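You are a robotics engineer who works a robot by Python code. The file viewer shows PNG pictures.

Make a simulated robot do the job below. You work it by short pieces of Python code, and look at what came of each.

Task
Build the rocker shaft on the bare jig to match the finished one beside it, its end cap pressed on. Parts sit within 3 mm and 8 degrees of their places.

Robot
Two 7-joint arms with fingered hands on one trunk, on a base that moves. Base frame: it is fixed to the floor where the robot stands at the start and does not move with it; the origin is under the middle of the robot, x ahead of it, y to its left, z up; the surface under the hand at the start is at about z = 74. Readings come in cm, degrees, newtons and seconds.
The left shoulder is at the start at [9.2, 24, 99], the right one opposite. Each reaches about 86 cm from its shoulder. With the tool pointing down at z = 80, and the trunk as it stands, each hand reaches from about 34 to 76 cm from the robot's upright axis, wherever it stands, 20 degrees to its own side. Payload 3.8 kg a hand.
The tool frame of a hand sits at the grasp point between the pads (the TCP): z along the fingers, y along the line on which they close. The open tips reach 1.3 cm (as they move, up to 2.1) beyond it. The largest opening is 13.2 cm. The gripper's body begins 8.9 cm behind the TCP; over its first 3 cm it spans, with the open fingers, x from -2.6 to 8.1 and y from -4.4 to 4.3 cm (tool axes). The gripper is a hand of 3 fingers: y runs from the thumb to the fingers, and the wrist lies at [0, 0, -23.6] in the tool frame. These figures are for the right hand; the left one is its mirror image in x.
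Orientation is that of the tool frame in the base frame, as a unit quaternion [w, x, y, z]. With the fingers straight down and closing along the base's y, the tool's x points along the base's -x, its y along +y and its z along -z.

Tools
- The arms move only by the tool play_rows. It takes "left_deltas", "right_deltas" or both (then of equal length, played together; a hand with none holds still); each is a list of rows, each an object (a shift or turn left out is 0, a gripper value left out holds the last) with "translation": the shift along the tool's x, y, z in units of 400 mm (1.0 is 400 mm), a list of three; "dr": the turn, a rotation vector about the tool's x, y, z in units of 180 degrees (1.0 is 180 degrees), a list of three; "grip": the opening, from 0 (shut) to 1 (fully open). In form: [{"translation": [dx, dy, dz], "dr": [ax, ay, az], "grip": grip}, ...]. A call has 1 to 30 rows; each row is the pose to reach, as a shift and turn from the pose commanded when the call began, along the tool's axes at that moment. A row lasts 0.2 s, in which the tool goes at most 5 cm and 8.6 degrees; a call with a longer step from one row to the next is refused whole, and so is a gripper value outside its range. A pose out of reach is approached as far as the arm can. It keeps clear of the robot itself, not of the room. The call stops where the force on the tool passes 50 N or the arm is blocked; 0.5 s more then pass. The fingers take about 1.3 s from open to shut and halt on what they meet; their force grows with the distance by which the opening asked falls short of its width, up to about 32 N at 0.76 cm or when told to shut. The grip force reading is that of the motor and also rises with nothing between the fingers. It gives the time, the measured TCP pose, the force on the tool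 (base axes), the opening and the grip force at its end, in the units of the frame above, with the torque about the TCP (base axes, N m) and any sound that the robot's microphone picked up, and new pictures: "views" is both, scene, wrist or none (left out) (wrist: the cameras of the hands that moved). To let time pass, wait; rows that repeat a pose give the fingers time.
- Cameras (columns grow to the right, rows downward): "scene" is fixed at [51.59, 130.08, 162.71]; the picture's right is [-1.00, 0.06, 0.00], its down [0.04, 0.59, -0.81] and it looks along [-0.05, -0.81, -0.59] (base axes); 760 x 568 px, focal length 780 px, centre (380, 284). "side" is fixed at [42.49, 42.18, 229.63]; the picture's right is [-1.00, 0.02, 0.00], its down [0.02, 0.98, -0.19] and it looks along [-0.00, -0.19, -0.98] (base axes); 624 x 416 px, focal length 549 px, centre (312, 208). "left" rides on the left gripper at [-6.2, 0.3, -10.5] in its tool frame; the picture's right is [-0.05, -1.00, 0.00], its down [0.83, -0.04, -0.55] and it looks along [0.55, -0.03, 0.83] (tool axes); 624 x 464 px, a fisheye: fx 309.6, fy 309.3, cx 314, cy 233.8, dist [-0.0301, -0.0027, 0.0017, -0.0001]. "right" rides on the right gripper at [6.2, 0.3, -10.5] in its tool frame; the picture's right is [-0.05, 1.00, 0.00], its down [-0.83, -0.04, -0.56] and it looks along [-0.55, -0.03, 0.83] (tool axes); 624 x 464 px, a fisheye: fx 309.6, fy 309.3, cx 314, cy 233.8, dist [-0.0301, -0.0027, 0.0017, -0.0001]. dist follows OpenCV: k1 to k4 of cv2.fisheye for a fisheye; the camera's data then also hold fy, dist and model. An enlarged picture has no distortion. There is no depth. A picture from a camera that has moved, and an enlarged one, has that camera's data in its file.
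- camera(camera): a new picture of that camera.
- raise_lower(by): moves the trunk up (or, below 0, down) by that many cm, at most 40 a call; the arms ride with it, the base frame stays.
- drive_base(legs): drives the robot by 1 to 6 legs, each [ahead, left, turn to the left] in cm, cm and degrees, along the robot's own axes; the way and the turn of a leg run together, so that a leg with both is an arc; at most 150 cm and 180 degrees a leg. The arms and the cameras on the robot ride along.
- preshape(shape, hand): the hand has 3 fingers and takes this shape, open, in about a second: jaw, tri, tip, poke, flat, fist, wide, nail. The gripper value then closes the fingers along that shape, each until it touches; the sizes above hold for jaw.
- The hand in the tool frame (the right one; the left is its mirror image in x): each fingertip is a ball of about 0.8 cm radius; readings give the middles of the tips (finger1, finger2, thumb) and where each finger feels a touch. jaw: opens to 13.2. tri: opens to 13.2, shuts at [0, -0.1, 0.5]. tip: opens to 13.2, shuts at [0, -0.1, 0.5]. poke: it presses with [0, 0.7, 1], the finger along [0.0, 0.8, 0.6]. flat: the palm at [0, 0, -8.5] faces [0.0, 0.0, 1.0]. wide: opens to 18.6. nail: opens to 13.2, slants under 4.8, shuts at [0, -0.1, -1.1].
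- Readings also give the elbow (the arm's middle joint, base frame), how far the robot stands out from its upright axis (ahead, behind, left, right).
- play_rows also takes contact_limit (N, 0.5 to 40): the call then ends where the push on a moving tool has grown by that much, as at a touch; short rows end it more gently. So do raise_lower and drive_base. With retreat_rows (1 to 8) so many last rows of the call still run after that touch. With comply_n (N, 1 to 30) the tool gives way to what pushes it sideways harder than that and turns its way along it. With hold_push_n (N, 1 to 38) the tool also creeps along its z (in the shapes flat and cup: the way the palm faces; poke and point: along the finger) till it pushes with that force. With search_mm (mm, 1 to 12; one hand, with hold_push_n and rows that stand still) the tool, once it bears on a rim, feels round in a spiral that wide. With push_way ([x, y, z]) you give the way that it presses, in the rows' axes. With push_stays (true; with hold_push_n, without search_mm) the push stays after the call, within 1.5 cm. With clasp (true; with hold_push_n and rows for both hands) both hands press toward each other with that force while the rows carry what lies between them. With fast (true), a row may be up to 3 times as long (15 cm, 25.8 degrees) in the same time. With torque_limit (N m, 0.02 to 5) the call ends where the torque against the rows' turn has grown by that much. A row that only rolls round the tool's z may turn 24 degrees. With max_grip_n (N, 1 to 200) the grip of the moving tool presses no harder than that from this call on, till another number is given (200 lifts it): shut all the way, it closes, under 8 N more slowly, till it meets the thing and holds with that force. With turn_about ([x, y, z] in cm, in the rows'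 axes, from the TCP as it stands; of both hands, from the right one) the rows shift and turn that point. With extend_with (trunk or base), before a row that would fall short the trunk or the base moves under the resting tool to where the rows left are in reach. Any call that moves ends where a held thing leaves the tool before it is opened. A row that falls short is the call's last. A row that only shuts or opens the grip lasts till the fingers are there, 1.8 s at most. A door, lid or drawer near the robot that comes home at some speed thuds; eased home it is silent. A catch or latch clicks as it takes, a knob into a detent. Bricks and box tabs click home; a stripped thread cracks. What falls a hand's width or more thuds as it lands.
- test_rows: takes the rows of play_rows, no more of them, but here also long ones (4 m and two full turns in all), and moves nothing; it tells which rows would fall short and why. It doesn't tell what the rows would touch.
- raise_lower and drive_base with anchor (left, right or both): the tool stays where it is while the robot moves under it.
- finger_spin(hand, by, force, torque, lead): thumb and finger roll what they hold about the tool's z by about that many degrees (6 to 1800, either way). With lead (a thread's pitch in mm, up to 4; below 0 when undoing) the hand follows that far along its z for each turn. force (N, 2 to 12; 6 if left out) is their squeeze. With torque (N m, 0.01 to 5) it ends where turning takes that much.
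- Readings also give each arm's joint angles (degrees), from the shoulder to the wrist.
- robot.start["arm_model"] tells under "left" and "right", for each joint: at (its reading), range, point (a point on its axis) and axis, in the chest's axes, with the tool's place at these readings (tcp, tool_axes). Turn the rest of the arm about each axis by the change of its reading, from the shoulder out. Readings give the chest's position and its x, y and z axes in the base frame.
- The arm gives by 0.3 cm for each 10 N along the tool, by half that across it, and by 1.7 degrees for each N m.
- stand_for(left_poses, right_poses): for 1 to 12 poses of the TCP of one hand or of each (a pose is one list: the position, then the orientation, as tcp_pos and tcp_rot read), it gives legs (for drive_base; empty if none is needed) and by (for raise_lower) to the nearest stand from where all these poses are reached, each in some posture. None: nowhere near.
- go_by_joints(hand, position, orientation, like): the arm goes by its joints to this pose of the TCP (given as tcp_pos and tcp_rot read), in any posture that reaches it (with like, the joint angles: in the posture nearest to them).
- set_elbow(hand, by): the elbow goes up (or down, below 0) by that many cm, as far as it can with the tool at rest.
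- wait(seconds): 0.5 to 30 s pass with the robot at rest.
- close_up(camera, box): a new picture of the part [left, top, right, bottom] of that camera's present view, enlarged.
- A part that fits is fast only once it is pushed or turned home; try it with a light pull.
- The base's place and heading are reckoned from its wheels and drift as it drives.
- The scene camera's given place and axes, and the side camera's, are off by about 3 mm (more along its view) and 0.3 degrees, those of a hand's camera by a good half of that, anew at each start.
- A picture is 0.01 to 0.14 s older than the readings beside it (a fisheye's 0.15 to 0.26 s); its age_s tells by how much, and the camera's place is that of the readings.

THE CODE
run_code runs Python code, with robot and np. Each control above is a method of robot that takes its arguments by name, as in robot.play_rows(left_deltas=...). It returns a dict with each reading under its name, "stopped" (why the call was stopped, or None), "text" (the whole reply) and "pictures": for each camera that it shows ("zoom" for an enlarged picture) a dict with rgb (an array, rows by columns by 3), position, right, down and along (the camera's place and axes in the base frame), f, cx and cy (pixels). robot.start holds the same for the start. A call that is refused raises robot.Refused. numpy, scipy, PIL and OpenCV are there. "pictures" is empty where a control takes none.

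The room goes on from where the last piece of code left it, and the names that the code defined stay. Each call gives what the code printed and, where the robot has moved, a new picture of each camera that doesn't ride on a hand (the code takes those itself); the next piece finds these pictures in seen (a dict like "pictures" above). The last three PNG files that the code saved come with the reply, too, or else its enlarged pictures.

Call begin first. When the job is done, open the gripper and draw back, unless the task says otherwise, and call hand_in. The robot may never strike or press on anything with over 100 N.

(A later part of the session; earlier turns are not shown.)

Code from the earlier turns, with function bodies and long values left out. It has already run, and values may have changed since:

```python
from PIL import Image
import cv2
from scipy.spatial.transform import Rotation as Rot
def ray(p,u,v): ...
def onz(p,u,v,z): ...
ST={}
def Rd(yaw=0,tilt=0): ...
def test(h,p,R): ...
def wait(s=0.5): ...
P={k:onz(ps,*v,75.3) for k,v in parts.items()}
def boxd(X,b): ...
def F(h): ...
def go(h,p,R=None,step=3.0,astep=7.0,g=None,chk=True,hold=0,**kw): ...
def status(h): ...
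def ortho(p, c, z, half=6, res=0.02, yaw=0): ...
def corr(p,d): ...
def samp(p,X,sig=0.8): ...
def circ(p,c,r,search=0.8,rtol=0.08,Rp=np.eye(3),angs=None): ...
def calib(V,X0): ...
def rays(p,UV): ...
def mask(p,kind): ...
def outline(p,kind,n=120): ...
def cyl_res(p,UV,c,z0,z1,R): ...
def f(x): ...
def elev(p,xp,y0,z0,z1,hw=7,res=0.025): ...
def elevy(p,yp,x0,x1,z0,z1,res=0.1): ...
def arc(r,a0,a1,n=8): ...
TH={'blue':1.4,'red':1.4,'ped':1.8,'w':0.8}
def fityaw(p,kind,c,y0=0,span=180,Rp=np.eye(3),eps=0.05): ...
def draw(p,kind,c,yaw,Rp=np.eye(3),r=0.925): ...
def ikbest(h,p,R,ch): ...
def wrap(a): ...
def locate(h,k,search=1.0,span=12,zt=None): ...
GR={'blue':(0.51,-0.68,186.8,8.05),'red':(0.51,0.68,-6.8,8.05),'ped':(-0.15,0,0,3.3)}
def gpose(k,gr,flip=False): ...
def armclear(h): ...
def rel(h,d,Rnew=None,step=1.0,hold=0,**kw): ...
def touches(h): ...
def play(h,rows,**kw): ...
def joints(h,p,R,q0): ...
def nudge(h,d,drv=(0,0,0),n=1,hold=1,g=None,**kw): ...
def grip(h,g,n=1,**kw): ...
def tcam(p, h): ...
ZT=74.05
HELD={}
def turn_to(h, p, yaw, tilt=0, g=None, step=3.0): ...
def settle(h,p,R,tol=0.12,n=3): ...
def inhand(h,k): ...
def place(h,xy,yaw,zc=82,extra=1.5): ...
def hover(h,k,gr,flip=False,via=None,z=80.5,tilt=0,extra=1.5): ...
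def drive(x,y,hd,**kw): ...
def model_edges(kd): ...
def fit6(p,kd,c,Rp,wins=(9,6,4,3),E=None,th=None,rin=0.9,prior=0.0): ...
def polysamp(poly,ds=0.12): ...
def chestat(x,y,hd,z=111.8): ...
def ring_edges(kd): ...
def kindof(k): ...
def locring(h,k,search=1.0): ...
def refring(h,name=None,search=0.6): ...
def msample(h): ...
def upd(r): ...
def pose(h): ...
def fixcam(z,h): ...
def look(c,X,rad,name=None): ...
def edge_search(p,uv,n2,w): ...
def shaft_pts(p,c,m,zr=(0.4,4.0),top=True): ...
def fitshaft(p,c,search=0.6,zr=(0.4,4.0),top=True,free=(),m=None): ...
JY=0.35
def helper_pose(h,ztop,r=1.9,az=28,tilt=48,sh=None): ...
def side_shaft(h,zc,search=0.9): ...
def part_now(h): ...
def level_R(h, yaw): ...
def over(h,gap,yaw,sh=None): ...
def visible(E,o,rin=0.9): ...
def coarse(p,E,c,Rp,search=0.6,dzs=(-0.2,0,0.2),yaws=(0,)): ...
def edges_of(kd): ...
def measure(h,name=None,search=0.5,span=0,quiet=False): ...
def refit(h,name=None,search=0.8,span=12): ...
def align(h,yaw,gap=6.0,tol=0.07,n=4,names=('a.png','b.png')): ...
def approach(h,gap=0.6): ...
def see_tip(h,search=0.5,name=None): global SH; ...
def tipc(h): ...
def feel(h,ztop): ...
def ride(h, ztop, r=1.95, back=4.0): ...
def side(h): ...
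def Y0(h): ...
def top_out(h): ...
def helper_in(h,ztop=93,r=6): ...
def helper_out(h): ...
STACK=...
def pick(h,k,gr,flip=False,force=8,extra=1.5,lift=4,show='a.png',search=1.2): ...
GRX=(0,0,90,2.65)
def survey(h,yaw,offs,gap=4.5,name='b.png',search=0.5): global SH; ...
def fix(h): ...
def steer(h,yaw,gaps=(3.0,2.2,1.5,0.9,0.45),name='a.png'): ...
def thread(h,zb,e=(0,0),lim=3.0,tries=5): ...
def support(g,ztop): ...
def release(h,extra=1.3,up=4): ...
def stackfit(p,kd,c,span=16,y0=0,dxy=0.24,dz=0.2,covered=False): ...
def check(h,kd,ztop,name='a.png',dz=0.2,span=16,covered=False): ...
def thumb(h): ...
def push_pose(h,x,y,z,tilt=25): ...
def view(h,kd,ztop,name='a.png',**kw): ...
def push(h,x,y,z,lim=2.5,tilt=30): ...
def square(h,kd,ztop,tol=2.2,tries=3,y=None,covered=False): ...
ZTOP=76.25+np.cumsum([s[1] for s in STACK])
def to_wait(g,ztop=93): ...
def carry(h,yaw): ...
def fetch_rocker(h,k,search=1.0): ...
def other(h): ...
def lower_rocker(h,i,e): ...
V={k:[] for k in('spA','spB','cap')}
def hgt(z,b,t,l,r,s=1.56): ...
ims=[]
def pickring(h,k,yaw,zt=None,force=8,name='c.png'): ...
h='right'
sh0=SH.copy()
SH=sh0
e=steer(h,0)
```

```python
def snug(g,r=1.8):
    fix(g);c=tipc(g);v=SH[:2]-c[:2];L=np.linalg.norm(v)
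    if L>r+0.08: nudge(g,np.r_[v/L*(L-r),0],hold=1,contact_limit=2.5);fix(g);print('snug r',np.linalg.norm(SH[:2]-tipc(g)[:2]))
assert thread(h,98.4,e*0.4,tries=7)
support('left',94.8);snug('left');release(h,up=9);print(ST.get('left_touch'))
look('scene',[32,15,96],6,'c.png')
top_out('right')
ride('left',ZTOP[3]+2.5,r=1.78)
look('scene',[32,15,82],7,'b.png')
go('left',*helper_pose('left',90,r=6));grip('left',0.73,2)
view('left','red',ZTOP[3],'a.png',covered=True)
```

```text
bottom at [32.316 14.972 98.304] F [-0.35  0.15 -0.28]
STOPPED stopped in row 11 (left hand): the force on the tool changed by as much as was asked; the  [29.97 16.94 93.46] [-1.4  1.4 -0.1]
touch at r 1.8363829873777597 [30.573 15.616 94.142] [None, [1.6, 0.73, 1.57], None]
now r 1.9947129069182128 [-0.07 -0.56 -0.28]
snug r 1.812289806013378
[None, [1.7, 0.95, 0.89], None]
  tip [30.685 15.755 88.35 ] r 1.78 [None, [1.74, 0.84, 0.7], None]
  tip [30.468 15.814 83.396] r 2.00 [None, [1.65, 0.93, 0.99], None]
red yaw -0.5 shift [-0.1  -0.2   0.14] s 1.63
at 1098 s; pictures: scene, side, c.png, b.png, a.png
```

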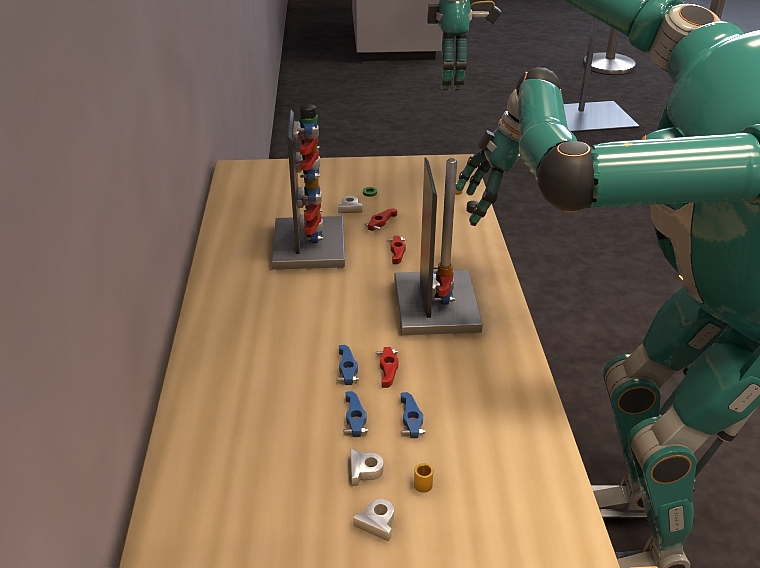

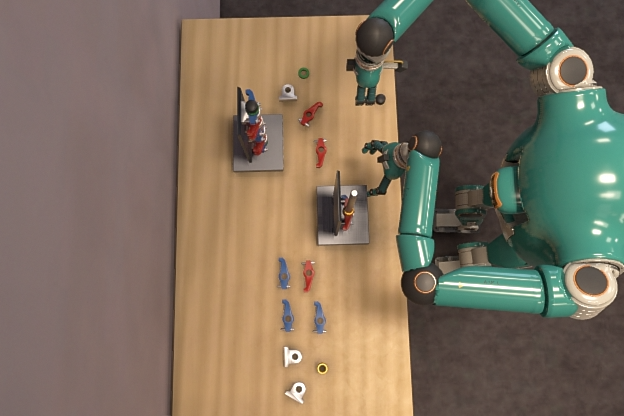

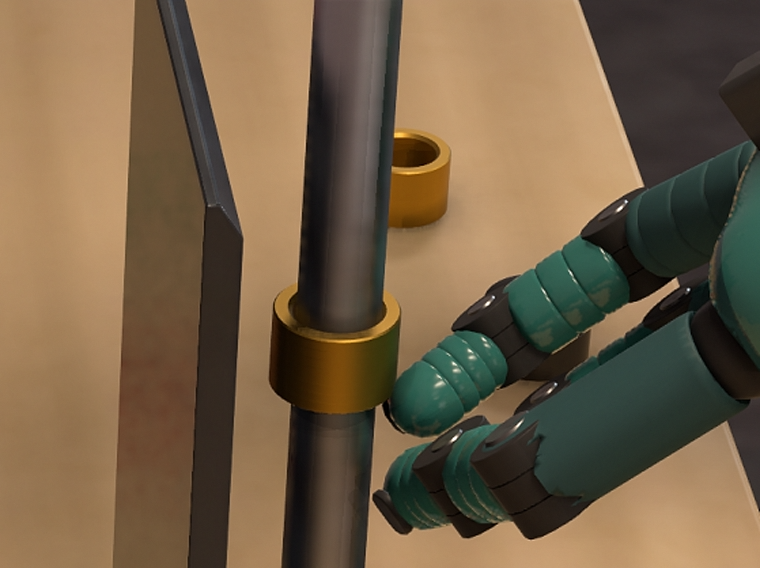

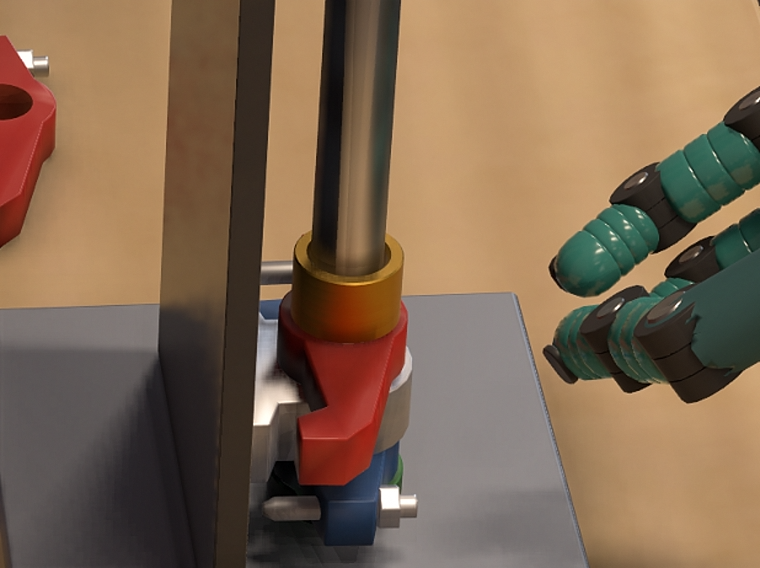

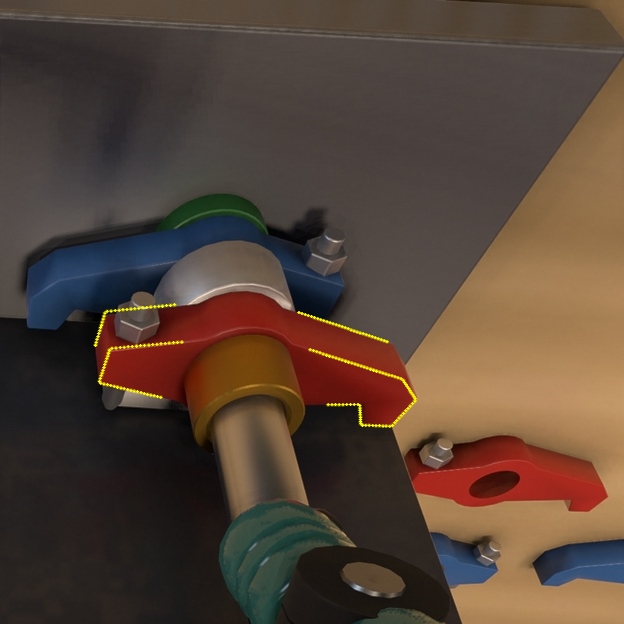

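```python
nudge('left',[-1.5,4,2],n=3);to_wait('left')
h='right';P['redA']=np.array([39.1,-4.5,75.45])
go(h,[34,-10,98],Rd(50),g=4.35/13.2);go(h,[38,-7,88],Rd(91))
e=fetch_rocker(h,'redA',1.2);status(h)
```

```text
{'bare': 8.4, 'master': 10.3, 'table': 17.4, 'wall': 37.4, 'shaft': 14.1}
{'bare': 7.6, 'master': 9.6, 'table': 12.0, 'wall': 37.3, 'shaft': 13.3}
redA at [39.373 -4.623 75.45 ] r 0.930 e 0.0040 yaw 1.4 s 7.2
redA at [39.325 -4.632 75.45 ] r 0.927 e 0.0031 yaw 1.3 s 7.3
STOPPED stopped in row 13 (right hand): the force on the tool changed by as much as was asked; the [39.4  -4.65 75.48] [ 0.5 -0.4  2.3]
redA at [39.353 -4.617 75.45 ] r 0.931 e 0.0027 yaw 1.3 s 7.4
grip offset [0.03  0.073]
grip w 2.54 f 7.5 [[0.77, 1.53, 0.52], [-0.94, 1.64, 0.49], [-0.16, -1.33, 0.37]]
in hand [-0.046  0.226 -0.052] axis [-1.6  0.3] yaw rel -90.8 e 0.46
in hand [-0.084  0.207 -0.03 ] axis [-2.2 -0.2] yaw rel -90.8 e 0.45
in hand [-0.075  0.208 -0.043] axis [-2.2 -0.2] yaw rel -90.8 e 0.50
  gap 3.01 off [-0.036  0.055] tilt [ 0.2 -0. ] yaw 0.4
  gap 2.16 off [0.017 0.06 ] tilt [-0.3 -0. ] yaw 0.5
  gap 1.51 off [ 0.011 -0.086] tilt [-0.2  0.1] yaw 0.5
  gap 0.95 off [-0.048  0.015] tilt [-0.3 -0. ] yaw 0.5
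  gap 0.42 off [0.017 0.015] tilt [-0.3 -0. ] yaw 0.5
right [ 32.504  14.959 106.096] yaw 91.29 z [ 0.008  0.04  -0.999] F [-0.49  0.09 -0.57] w 2.39 gf 8.3 q [117.4, 36.2, -71.3, 75.3, 102.8, -96.9, -115.0]
at 1135 s; pictures: scene, side, c.png, a.png
```

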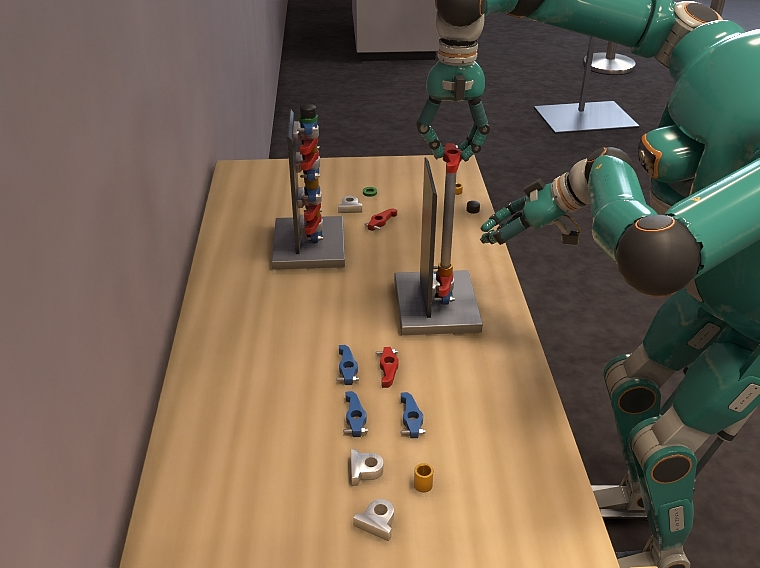

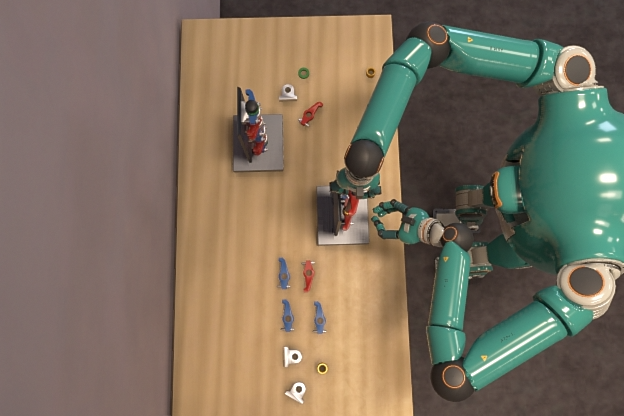

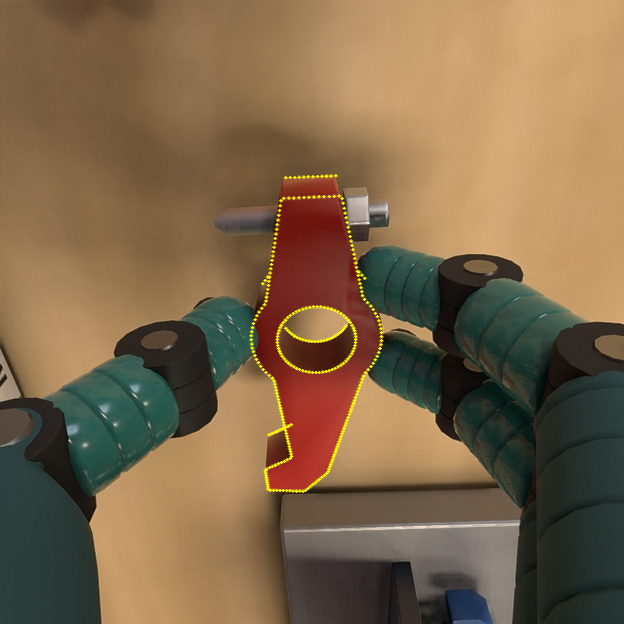

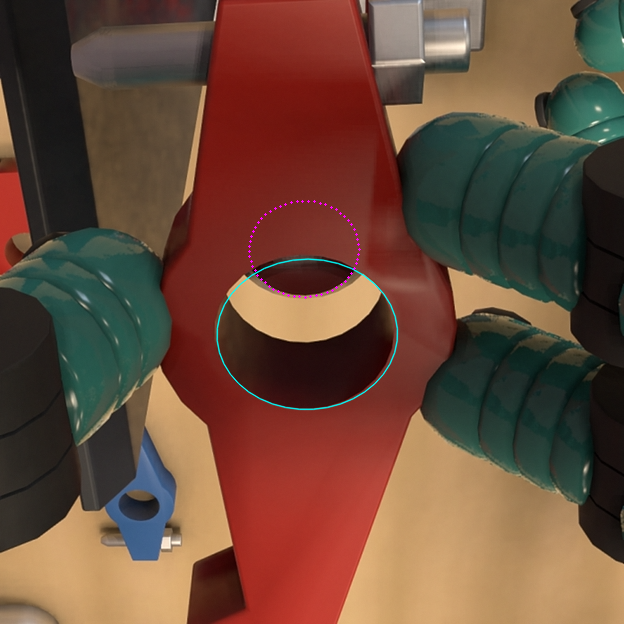

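```python
lower_rocker('right',5,e);check('left','red',ZTOP[3],'c.png',covered=True)
```

```text
STOPPED stopped in row 8 (right hand): the force on the tool changed by as much as was asked; the  [ 32.56  15.08 105.34] [-0.2 -1.4 -1.2]
bottom at [ 32.367  15.145 104.004] F [-0.36 -1.95 -0.76]
STOPPED stopped in row 6 (right hand): the force on the tool changed by as much as was asked; the  [ 32.61  14.84 104.74] [ 1.  -2.2 -1.2]
bottom at [ 32.387  14.926 103.394] F [ 0.94 -1.18 -0.77]
STOPPED stopped in row 5 (right hand): the force on the tool changed by as much as was asked; the  [ 32.63  14.88 104.28] [ 0.2 -1.6 -1.1]
bottom at [ 32.435  14.957 102.934] F [-0.17 -2.26 -0.71]
bottom at [ 32.495  14.757 102.424] F [-0.39 -0.22 -0.03]
STOPPED stopped in row 11 (left hand): the force on the tool changed by as much as was asked; the  [29.95 17.04 96.48] [-0.8  0.1  0.1]
touch at r 1.8587030711682981 [30.598 15.747 97.007] [None, [1.55, 0.72, 1.41], None]
now r 1.960974679077065 [-0.02  0.02  0.  ]
[None, [1.85, 0.8, 0.76], None]
  tip [30.5   15.632 91.359] r 1.91 [None, [1.93, 0.96, 0.59], None]
  tip [30.667 15.676 86.233] r 1.77 [None, [1.88, 0.83, 0.39], None]
  tip [30.547 15.546 84.933] r 1.84 [None, [1.94, 0.83, 0.37], None]
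red yaw -4.75 shift [-0.1  -0.16  0.18] s 1.49
thumb to [-2.539 -2.751 84.145] None
red yaw -2.25 shift [-0.08 -0.1   0.23] s 1.47
thumb to [-2.427 -2.757 84.031] None
red yaw -0.25 shift [-0.06 -0.12  0.26] s 1.53
red yaw 1.0 shift [ 0.02 -0.12  0.18] s 1.33
at 1199 s; pictures: scene, side, a.png, b.png, c.png
```

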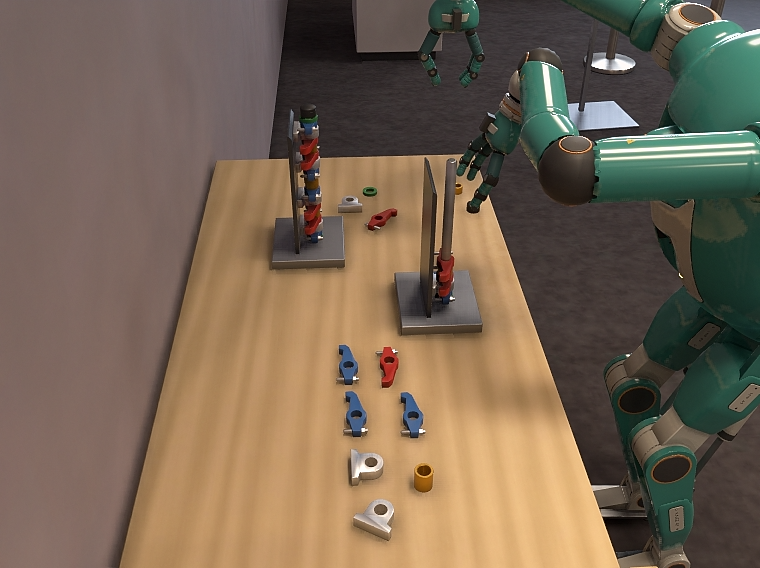

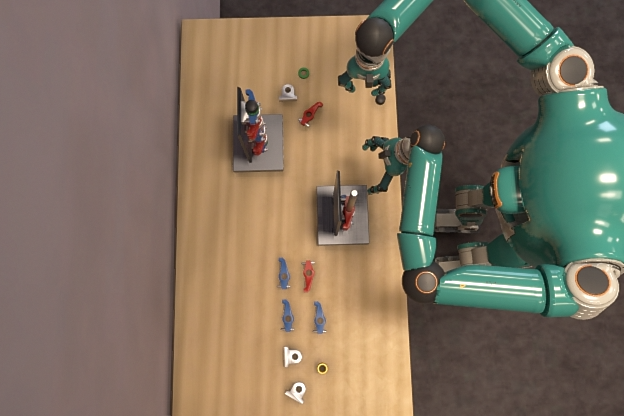

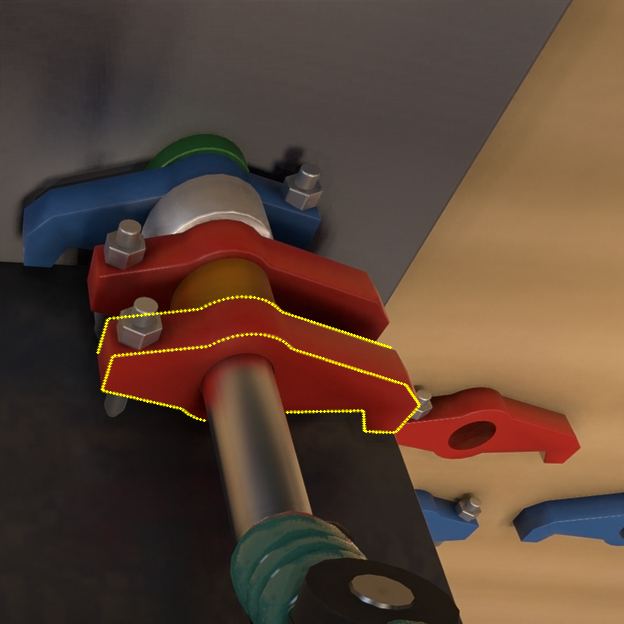

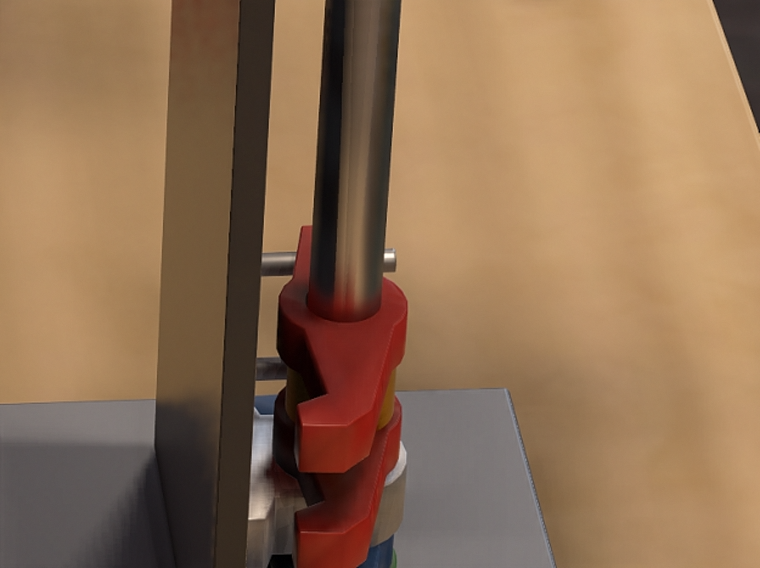

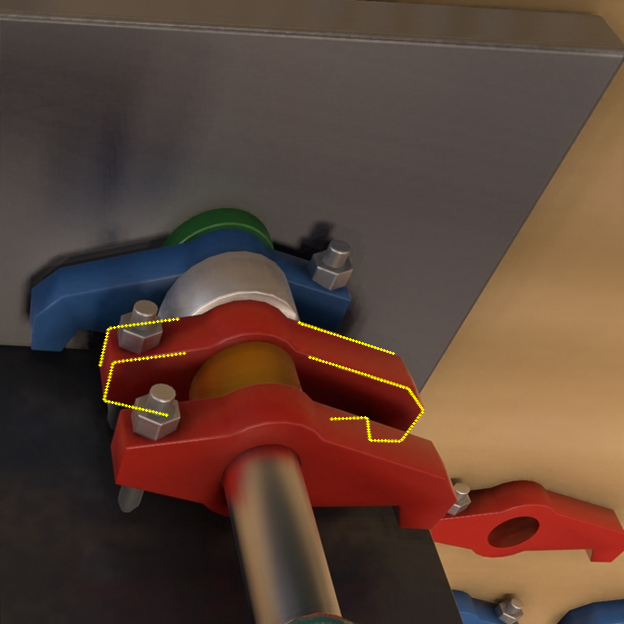

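```python
nudge('left',[-2,6,0],n=3);go('left',[27,36,94],Rd(170,-10));go('left',[30,42,90],Rd(180))
go('right',[28,-14,109],Rd(60))
r=drive(-11,14.7,0)
h='left'
for k,xy in(('blueB',(33.5,32)),('blueA',(32.5,44))):
    P[k]=P[k]+[-0.2,0.4,0]
    hover(h,k,GRX,extra=1.7,via=[44,40,86]);pick(h,k,GRX,extra=1.7,search=1.2,show='c.png')
    nudge(h,[0,0,3],n=3);place(h,xy,0,extra=1.0);locate(h,k);nudge(h,[0,0,4],n=2)
```

```text
None [-11.11, 13.94, -0.1] [-9.51, 14.32, 114.6] [-44.1, 4.0]
{'bare': 12.6, 'master': 28.1, 'table': 17.3, 'wall': 26.2, 'shaft': 17.9}
{'bare': 11.0, 'master': 27.8, 'table': 11.8, 'wall': 26.2, 'shaft': 17.1}
blueB at [50.312 32.366 75.45 ] r 0.926 e 0.0037 yaw -0.3 s 7.4
blueB at [50.274 32.279 75.45 ] r 0.935 e 0.0029 yaw -0.4 s 6.8
STOPPED stopped in row 13 (left hand): the force on the tool changed by as much as was asked; the  [50.19 32.24 75.42] [-0.3 -0.3  0.3]
blueB at [50.323 32.282 75.45 ] r 0.926 e 0.0046 yaw -0.2 s 6.9
grip offset [0.059 0.058]
grip w 2.36 f 7.8 [[-0.9, 1.57, 0.51], [0.75, 1.62, 0.64], [-0.06, -1.42, 0.47]]
in hand [-0.084  0.177 -0.   ] axis [0.7 0.4] yaw rel -87.8 e 0.49
STOPPED stopped in row 9 (left hand): the force on the tool changed by as much as was asked; the c [33.56 31.88 75.49] [ 0.  -0.2  1.5]
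placed blueB [33.386 31.971 75.49 ] -0.10399459262757163
blueB at [33.472 31.932 75.45 ] r 0.934 e 0.0028 yaw 0.4 s 7.1
{'bare': 21.1, 'master': 39.7, 'table': 17.2, 'wall': 27.5, 'shaft': 26.8}
{'bare': 20.0, 'master': 39.3, 'table': 11.9, 'wall': 27.4, 'shaft': 26.2}
blueA at [49.33  44.001 75.45 ] r 0.934 e 0.0036 yaw 0.1 s 7.0
blueA at [49.23  43.874 75.45 ] r 0.937 e 0.0032 yaw 0.2 s 6.8
STOPPED stopped in row 13 (left hand): the force on the tool changed by as much as was asked; the  [49.23 43.79 75.42] [-0.8  0.2 -0.3]
blueA at [49.279 43.879 75.45 ] r 0.932 e 0.0043 yaw 0.1 s 7.1
grip offset [-0.003  0.033]
grip w 2.51 f 8.1 [[-0.83, 1.4, 0.5], [0.74, 1.55, 0.53], [0.02, -1.36, 0.39]]
in hand [-0.143  0.153 -0.099] axis [0.5 0.6] yaw rel -89.8 e 0.49
STOPPED stopped in row 8 (left hand): the force on the tool changed by as much as was asked; the c [32.65 43.82 75.5 ] [-0.3  1.3  0.7]
placed blueA [32.5   43.965 75.6  ] -0.1219055536443992
blueA at [32.551 43.815 75.45 ] r 0.930 e 0.0034 yaw -0.4 s 7.5
at 1257 s; pictures: scene, side, c.png
```

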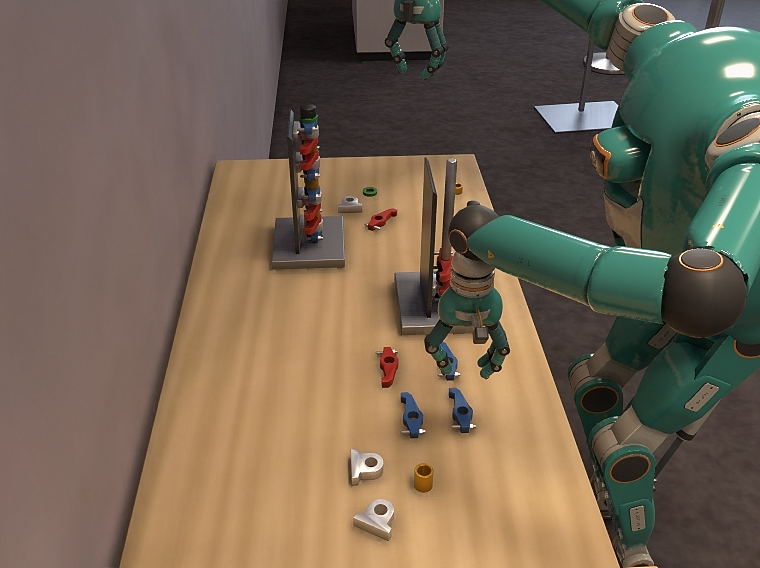

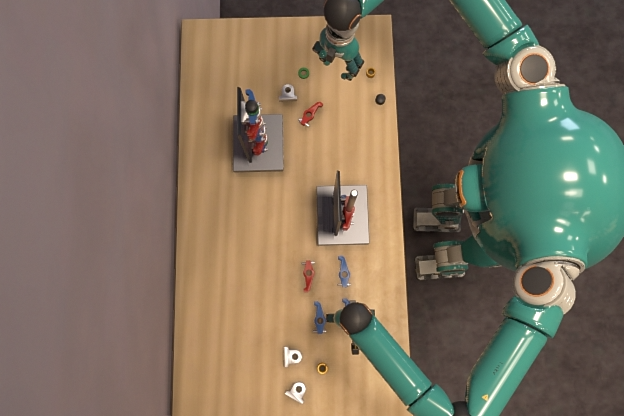

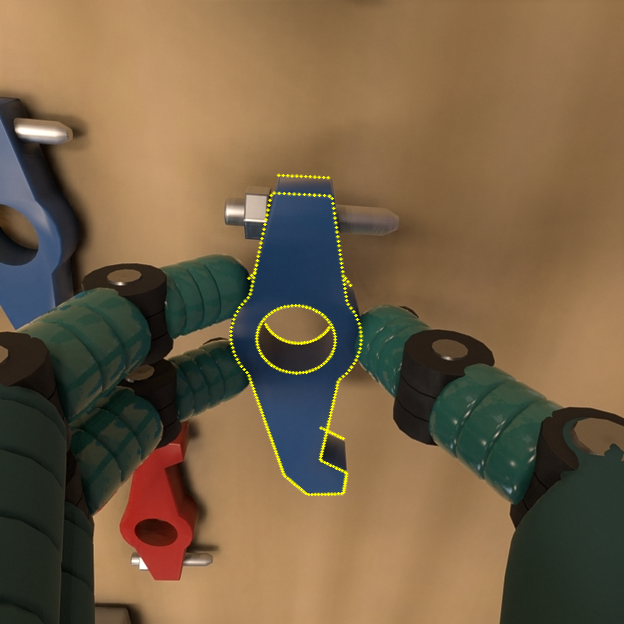

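```python
assert 'left' not in HELD
h='left'
for k,xy in(('pedC',(31,53.5)),('pedB',(31,61.5))):
    P[k]=P[k]+[-0.2,0.4,0]
    hover(h,k,GR['ped'],flip=True,via=[42,54,87]);pick(h,k,GR['ped'],flip=True,search=1.2,show='c.png')
    nudge(h,[0,0,4],n=3);place(h,xy,0,extra=1.3);locate(h,k);nudge(h,[0,0,5],n=2)
status(h)
```

```text
{'bare': 29.5, 'master': 49.8, 'table': 17.5, 'wall': 29.0, 'shaft': 35.1}
{'bare': 28.8, 'master': 49.8, 'table': 11.8, 'wall': 29.2, 'shaft': 34.7}
pedC at [47.429 53.997 75.85 ] r 0.935 e 0.0020 yaw 0.1 s 8.5
pedC at [47.375 54.077 75.85 ] r 0.934 e 0.0020 yaw 0.4 s 8.3
STOPPED stopped in row 13 (left hand): the force on the tool changed by as much as was asked; the  [47.4  53.97 75.49] [1.1 0.  0.1]
pedC at [47.401 54.072 75.85 ] r 0.942 e 0.0021 yaw -0.0 s 6.2
grip offset [-0.019  0.003]
grip w 2.99 f 8.5 [[-0.67, 1.69, 0.5], [1.2, 1.92, 0.49], [0.08, -1.74, 0.36]]
in hand [ 0.085  0.091 -0.41 ] axis [1.2 0.5] yaw rel -178.3 e 0.26
STOPPED stopped in row 8 (left hand): the force on the tool changed by as much as was asked; the c [30.97 53.52 75.52] [-1.   0.2  0.7]
placed pedC [31.044 53.433 75.933] -0.17053320293131854
pedC at [31.26  53.521 75.85 ] r 0.932 e 0.0021 yaw 0.4 s 8.4
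{'bare': 35.4, 'master': 57.9, 'table': 17.5, 'wall': 29.9, 'shaft': 36.2}
{'bare': 34.8, 'master': 57.7, 'table': 11.9, 'wall': 30.0, 'shaft': 35.8}
pedB at [46.491 62.535 75.85 ] r 0.930 e 0.0020 yaw 59.6 s 9.0
pedB at [46.497 62.486 75.85 ] r 0.932 e 0.0021 yaw 59.8 s 8.7
STOPPED stopped in row 13 (left hand): the force on the tool changed by as much as was asked; the  [46.58 62.31 75.52] [-0.1  0.3  0.8]
pedB at [46.37  62.404 75.85 ] r 0.920 e 0.0021 yaw 59.4 s 7.8
grip offset [-0.118 -0.08 ]
grip w 2.88 f 7.3 [[-0.8, 1.63, 0.5], [1.13, 1.91, 0.55], [0.11, -1.74, 0.39]]
in hand [ 0.169  0.108 -0.373] axis [ 1.2 -0.3] yaw rel -178.2 e 0.26
STOPPED stopped in row 9 (left hand): the force on the tool changed by as much as was asked; the c [30.75 61.58 75.49] [-0.8 -0.3  0.3]
placed pedB [30.911 61.466 75.865] -0.024384032568645107
pedB at [31.206 61.624 75.85 ] r 0.938 e 0.0018 yaw 0.8 s 7.7
left [30.82 61.52 85.46] yaw 178.17 z [ 0.014 -0.    -1.   ] F [ 0.2 -0.5 -0.1] w 4.7 gf 0.0 q [53.9, 97.7, -50.9, 102.8, 94.7, -71.3, -70.1]
at 1309 s; pictures: scene, side, c.png
```

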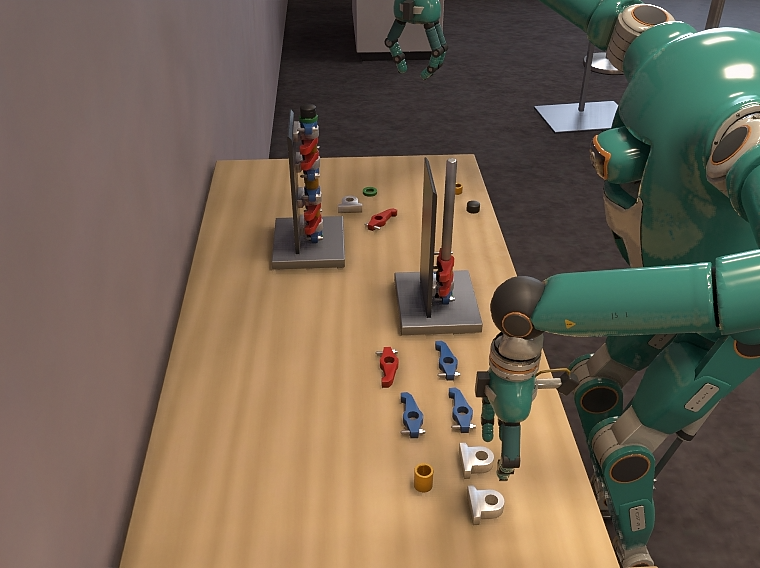

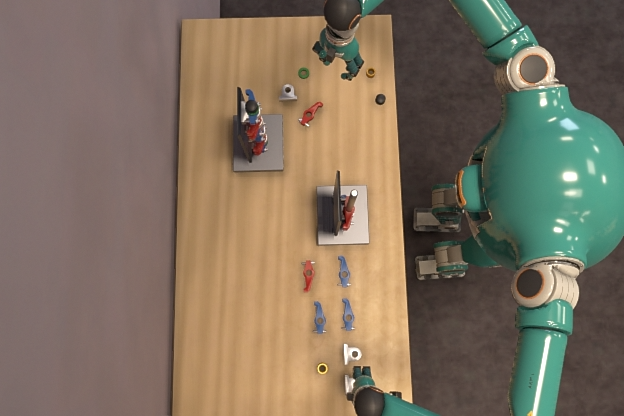

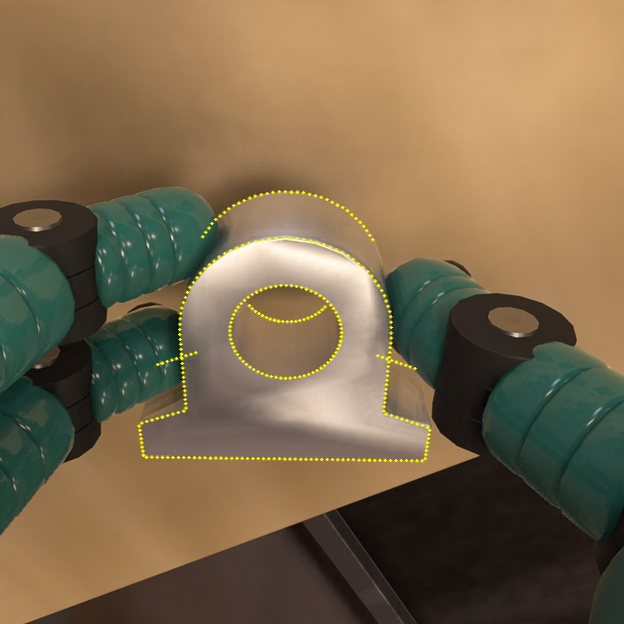

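```python
go('left',[36,46,98],Rd(180))
h='right';P['pedA']=np.array([48.9,-23.0,75.85])
go(h,[40,-24,98],Rd(90),g=4.8/13.2)
hover(h,'pedA',GR['ped']);pick(h,'pedA',GR['ped'],search=1.2,show='c.png')
go(h,[42,-22,86]);go(h,[38,-16,96],Rd(30))
r=drive(-19,14.7,0)
carry(h,JY)
cs=survey(h,JY,[(0,0),(2,1),(1,-1.5),(0.5,0)],gap=6,search=0.8);SH=cs.mean(0);print(SH)
helper_in('left')
e=steer(h,JY)
```

```text
{'bare': 28.6, 'master': 6.2, 'table': 17.3, 'wall': 27.5, 'shaft': 34.0}
{'bare': 27.8, 'master': 5.4, 'table': 11.9, 'wall': 27.6, 'shaft': 33.5}
pedA at [ 49.112 -22.893  75.85 ] r 0.937 e 0.0019 yaw 91.0 s 9.0
pedA at [ 49.126 -22.919  75.85 ] r 0.932 e 0.0021 yaw 90.4 s 8.6
STOPPED stopped in row 12 (right hand): the force on the tool changed by as much as was asked; the [ 49.07 -23.01  75.51] [0.  0.1 0.4]
pedA at [ 49.152 -22.971  75.85 ] r 0.927 e 0.0026 yaw 91.0 s 7.8
grip offset [-0.005 -0.02 ]
grip w 3.07 f 6.1 [[0.7, 1.4, 0.4], [-1.14, 1.82, 0.48], [-0.21, -1.67, 0.39]]
in hand [-0.299  0.042 -0.256] axis [-2.1  0.5] yaw rel -1.3 e 0.48
None [-19.0, 14.73, 0.1] [-17.74, 14.96, 114.7] [-44.1, 4.0]
in hand [-0.333 -0.025 -0.242] axis [-1.9 -1.3] yaw rel -1.7 e 0.49
  tip [ 32.376  15.062 104.32 ] e 0.27
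  tip [ 32.379  15.088 104.32 ] e 0.44
  tip [ 32.353  15.026 104.32 ] e 0.26
  tip [ 32.347  15.03  104.32 ] e 0.27
[ 32.364  15.052 104.32 ]
in hand [-0.337  0.014 -0.234] axis [-1.3 -0.4] yaw rel -1.8 e 0.43
  gap 3.02 off [0.001 0.082] tilt [0.3 0.3] yaw 0.4
  gap 2.26 off [-0.026  0.008] tilt [-0.3 -0.2] yaw 0.3
  gap 1.50 off [ 0.109 -0.022] tilt [-0.3 -0.2] yaw 0.3
  gap 0.91 off [-0.084 -0.037] tilt [-0.4 -0.2] yaw 0.3
  gap 0.39 off [0.001 0.005] tilt [-0.4 -0.2] yaw 0.1
at 1356 s; pictures: scene, side, c.png, b.png, a.png
```

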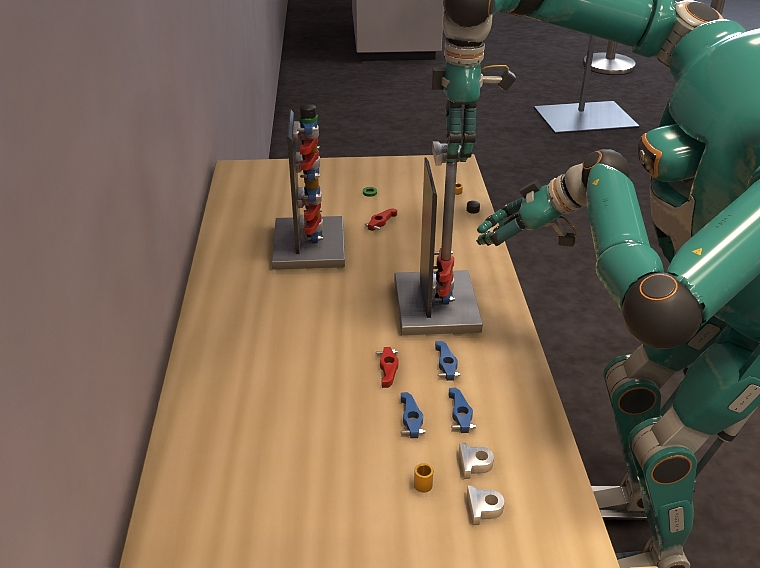

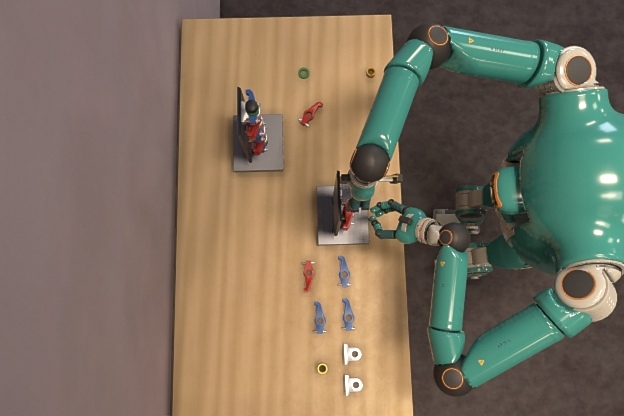

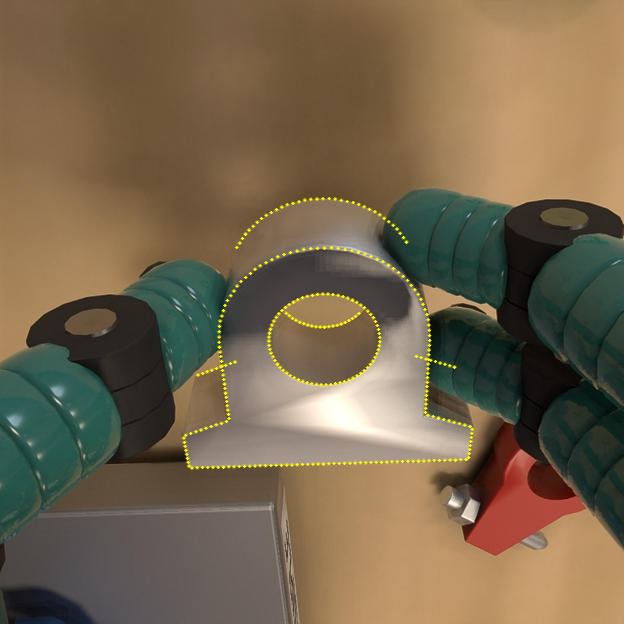

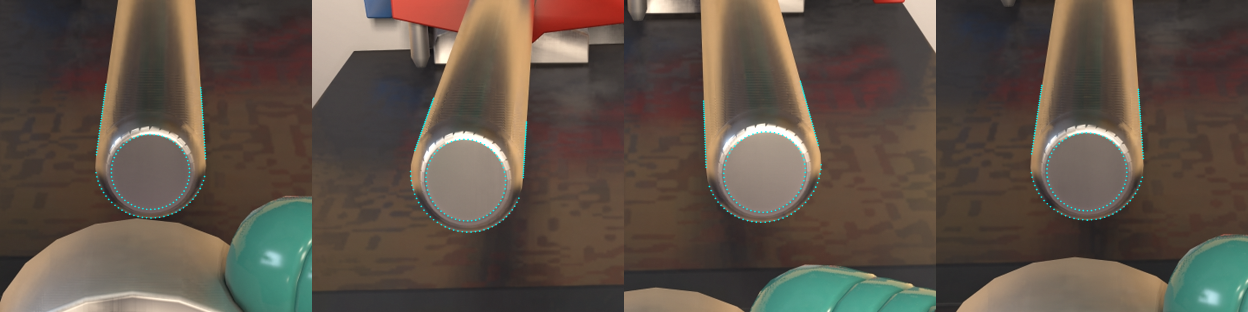

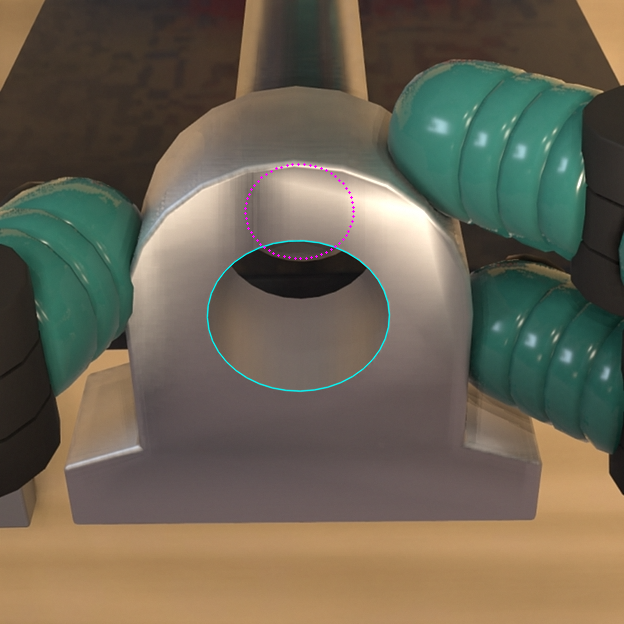

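```python
def lower_ped(h,i,e):
    g=other(h)
    assert thread(h,99.3,e*0.3,tries=8),'not threaded'
    support(g,95.5);release(h,up=9);print(ST.get(g+'_touch'));top_out(h)
    ride(g,ZTOP[i-1]+2.5,r=1.85)
    go(g,*helper_pose(g,ZTOP[i]+6,r=6));grip(g,0.73,2)
    view(g,'ped',ZTOP[i],'a.png',span=6);y,_,_=check(g,STACK[i-1][0],ZTOP[i-1],'c.png',covered=True);look('scene',[32,15,ZTOP[i]-2],7,'b.png');return y
lower_ped('right',6,e)
```

```text
STOPPED stopped in row 24 (right hand): the force on the tool changed by as much as was asked; the [ 31.94  15.08 102.4 ] [-1.4  1.1 -1.6]
bottom at [ 32.306  15.112 100.845] F [-1.95 -0.17 -0.5 ]
bottom at [32.343 15.122 99.294] F [-0.36 -0.04 -0.77]
STOPPED stopped in row 11 (left hand): the force on the tool changed by as much as was asked; the  [30.14 16.95 94.24] [-0.8  0.4  0.7]
touch at r 1.707267420630696 [30.744 15.592 94.783] [None, [1.66, 0.85, 1.45], None]
now r 2.1001429640049274 [-0.26 -0.21  0.38]
[None, [1.8, 0.97, 0.33], None]
  tip [30.481 15.612 89.318] r 1.96 [None, [1.9, 1.05, 0.16], None]
  tip [30.651 15.722 86.328] r 1.84 [None, [1.96, 1.05, 0.21], None]
ped yaw 0.25 shift [-0.14  0.06  0.26] s 2.03
red yaw -0.75 shift [-0.06  0.04  0.2 ] s 1.49
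at 1391 s; pictures: scene, side, a.png, c.png, b.png
```

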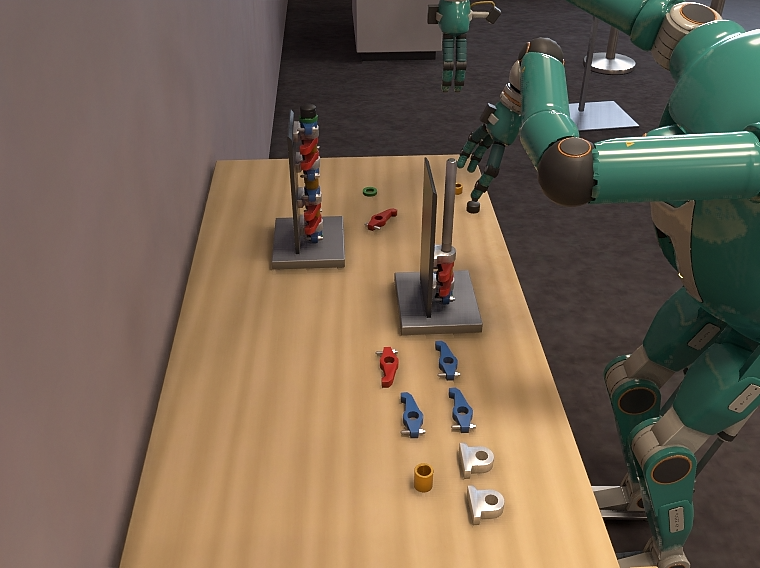

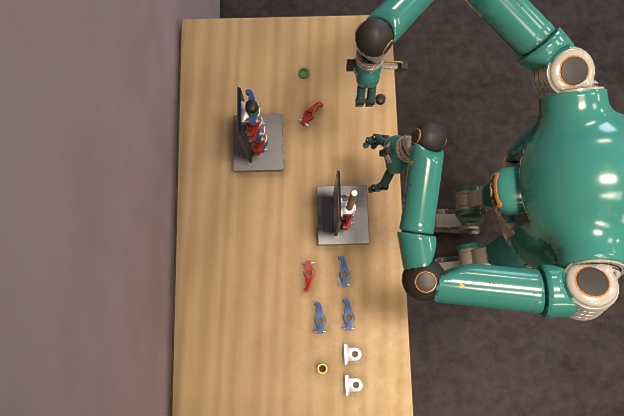

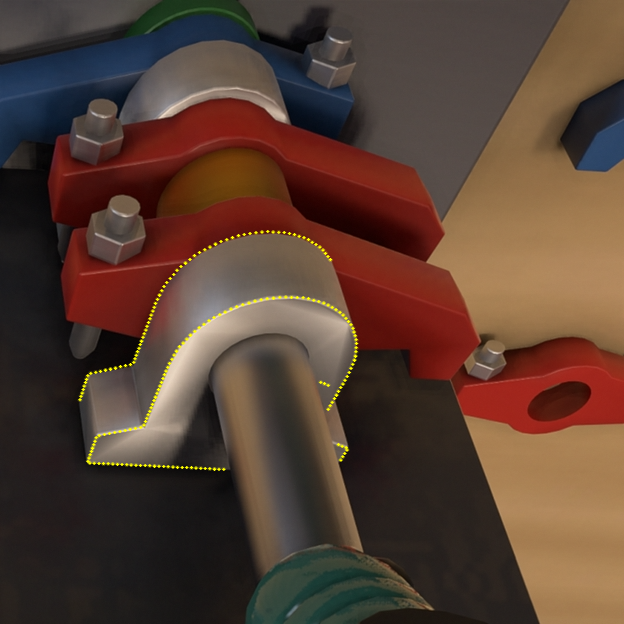

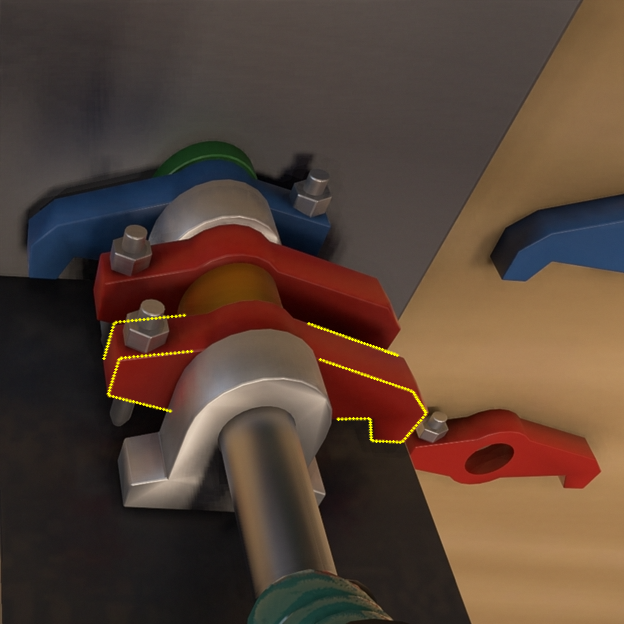

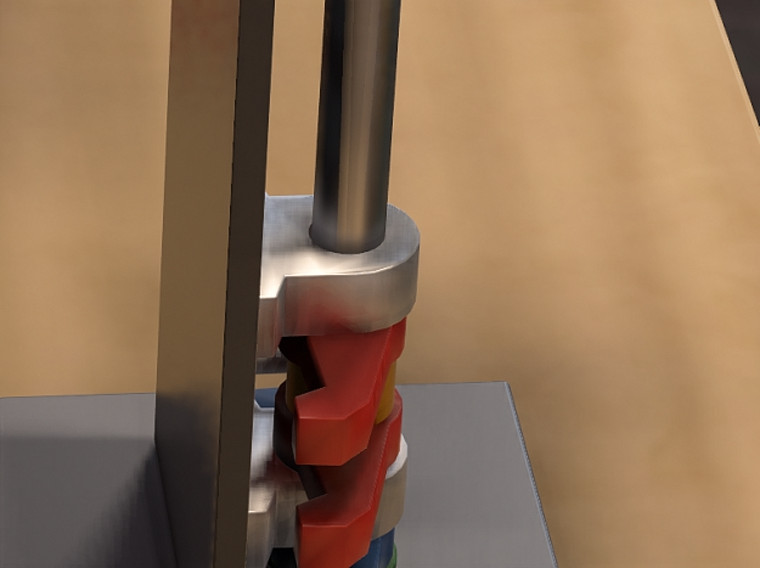

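```python
nudge('left',[-2,6,0],n=3);go('left',[27,36,94],Rd(170,-10));go('left',[31,38,88],Rd(100),g=4.35/13.2)
helper_in('right')
h='left';e=fetch_rocker(h,'blueB');status(h)
```

```text
{'bare': 6.1, 'master': 33.4, 'table': 17.4, 'wall': 42.9, 'shaft': 11.3}
{'bare': 5.5, 'master': 33.2, 'table': 11.9, 'wall': 42.9, 'shaft': 10.7}
blueB at [33.451 31.939 75.45 ] r 0.932 e 0.0043 yaw 0.5 s 7.0
blueB at [33.366 31.941 75.45 ] r 0.933 e 0.0031 yaw 0.3 s 6.6
STOPPED stopped in row 12 (left hand): the force on the tool changed by as much as was asked; the  [33.43 31.91 75.47] [-0.5  0.1 -0.3]
blueB at [33.408 31.95  75.45 ] r 0.933 e 0.0023 yaw 0.4 s 6.6
grip offset [-0.    -0.001]
grip w 2.58 f 7.7 [[-0.8, 1.47, 0.6], [0.82, 1.5, 0.51], [0.14, -1.48, 0.41]]
in hand [-0.108  0.13  -0.13 ] axis [ 0.2 -0.3] yaw rel -90.5 e 0.27
in hand [-0.077  0.122 -0.096] axis [0.5 0.2] yaw rel -90.9 e 0.29
in hand [-0.053  0.09  -0.092] axis [2.8 0. ] yaw rel -91.2 e 0.49
  gap 3.14 off [-0.014 -0.011] tilt [ 0.1 -0.8] yaw 0.3
  gap 2.16 off [-0.018  0.099] tilt [ 0.3 -0.2] yaw 0.1
  gap 1.53 off [-0.006 -0.013] tilt [ 0.3 -0.1] yaw 0.3
  gap 0.91 off [-0.103 -0.021] tilt [ 0.3 -0.2] yaw 0.1
  gap 0.44 off [ 0.092 -0.001] tilt [ 0.3 -0.2] yaw 0.1
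left [ 32.371  14.993 106.073] yaw 91.29 z [-0.005 -0.045 -0.999] F [-0.25  0.04 -0.55] w 2.52 gf 7.9 q [117.4, 36.5, -71.2, 75.4, 103.6, -97.0, -112.6]
at 1429 s; pictures: scene, side, c.png, a.png
```

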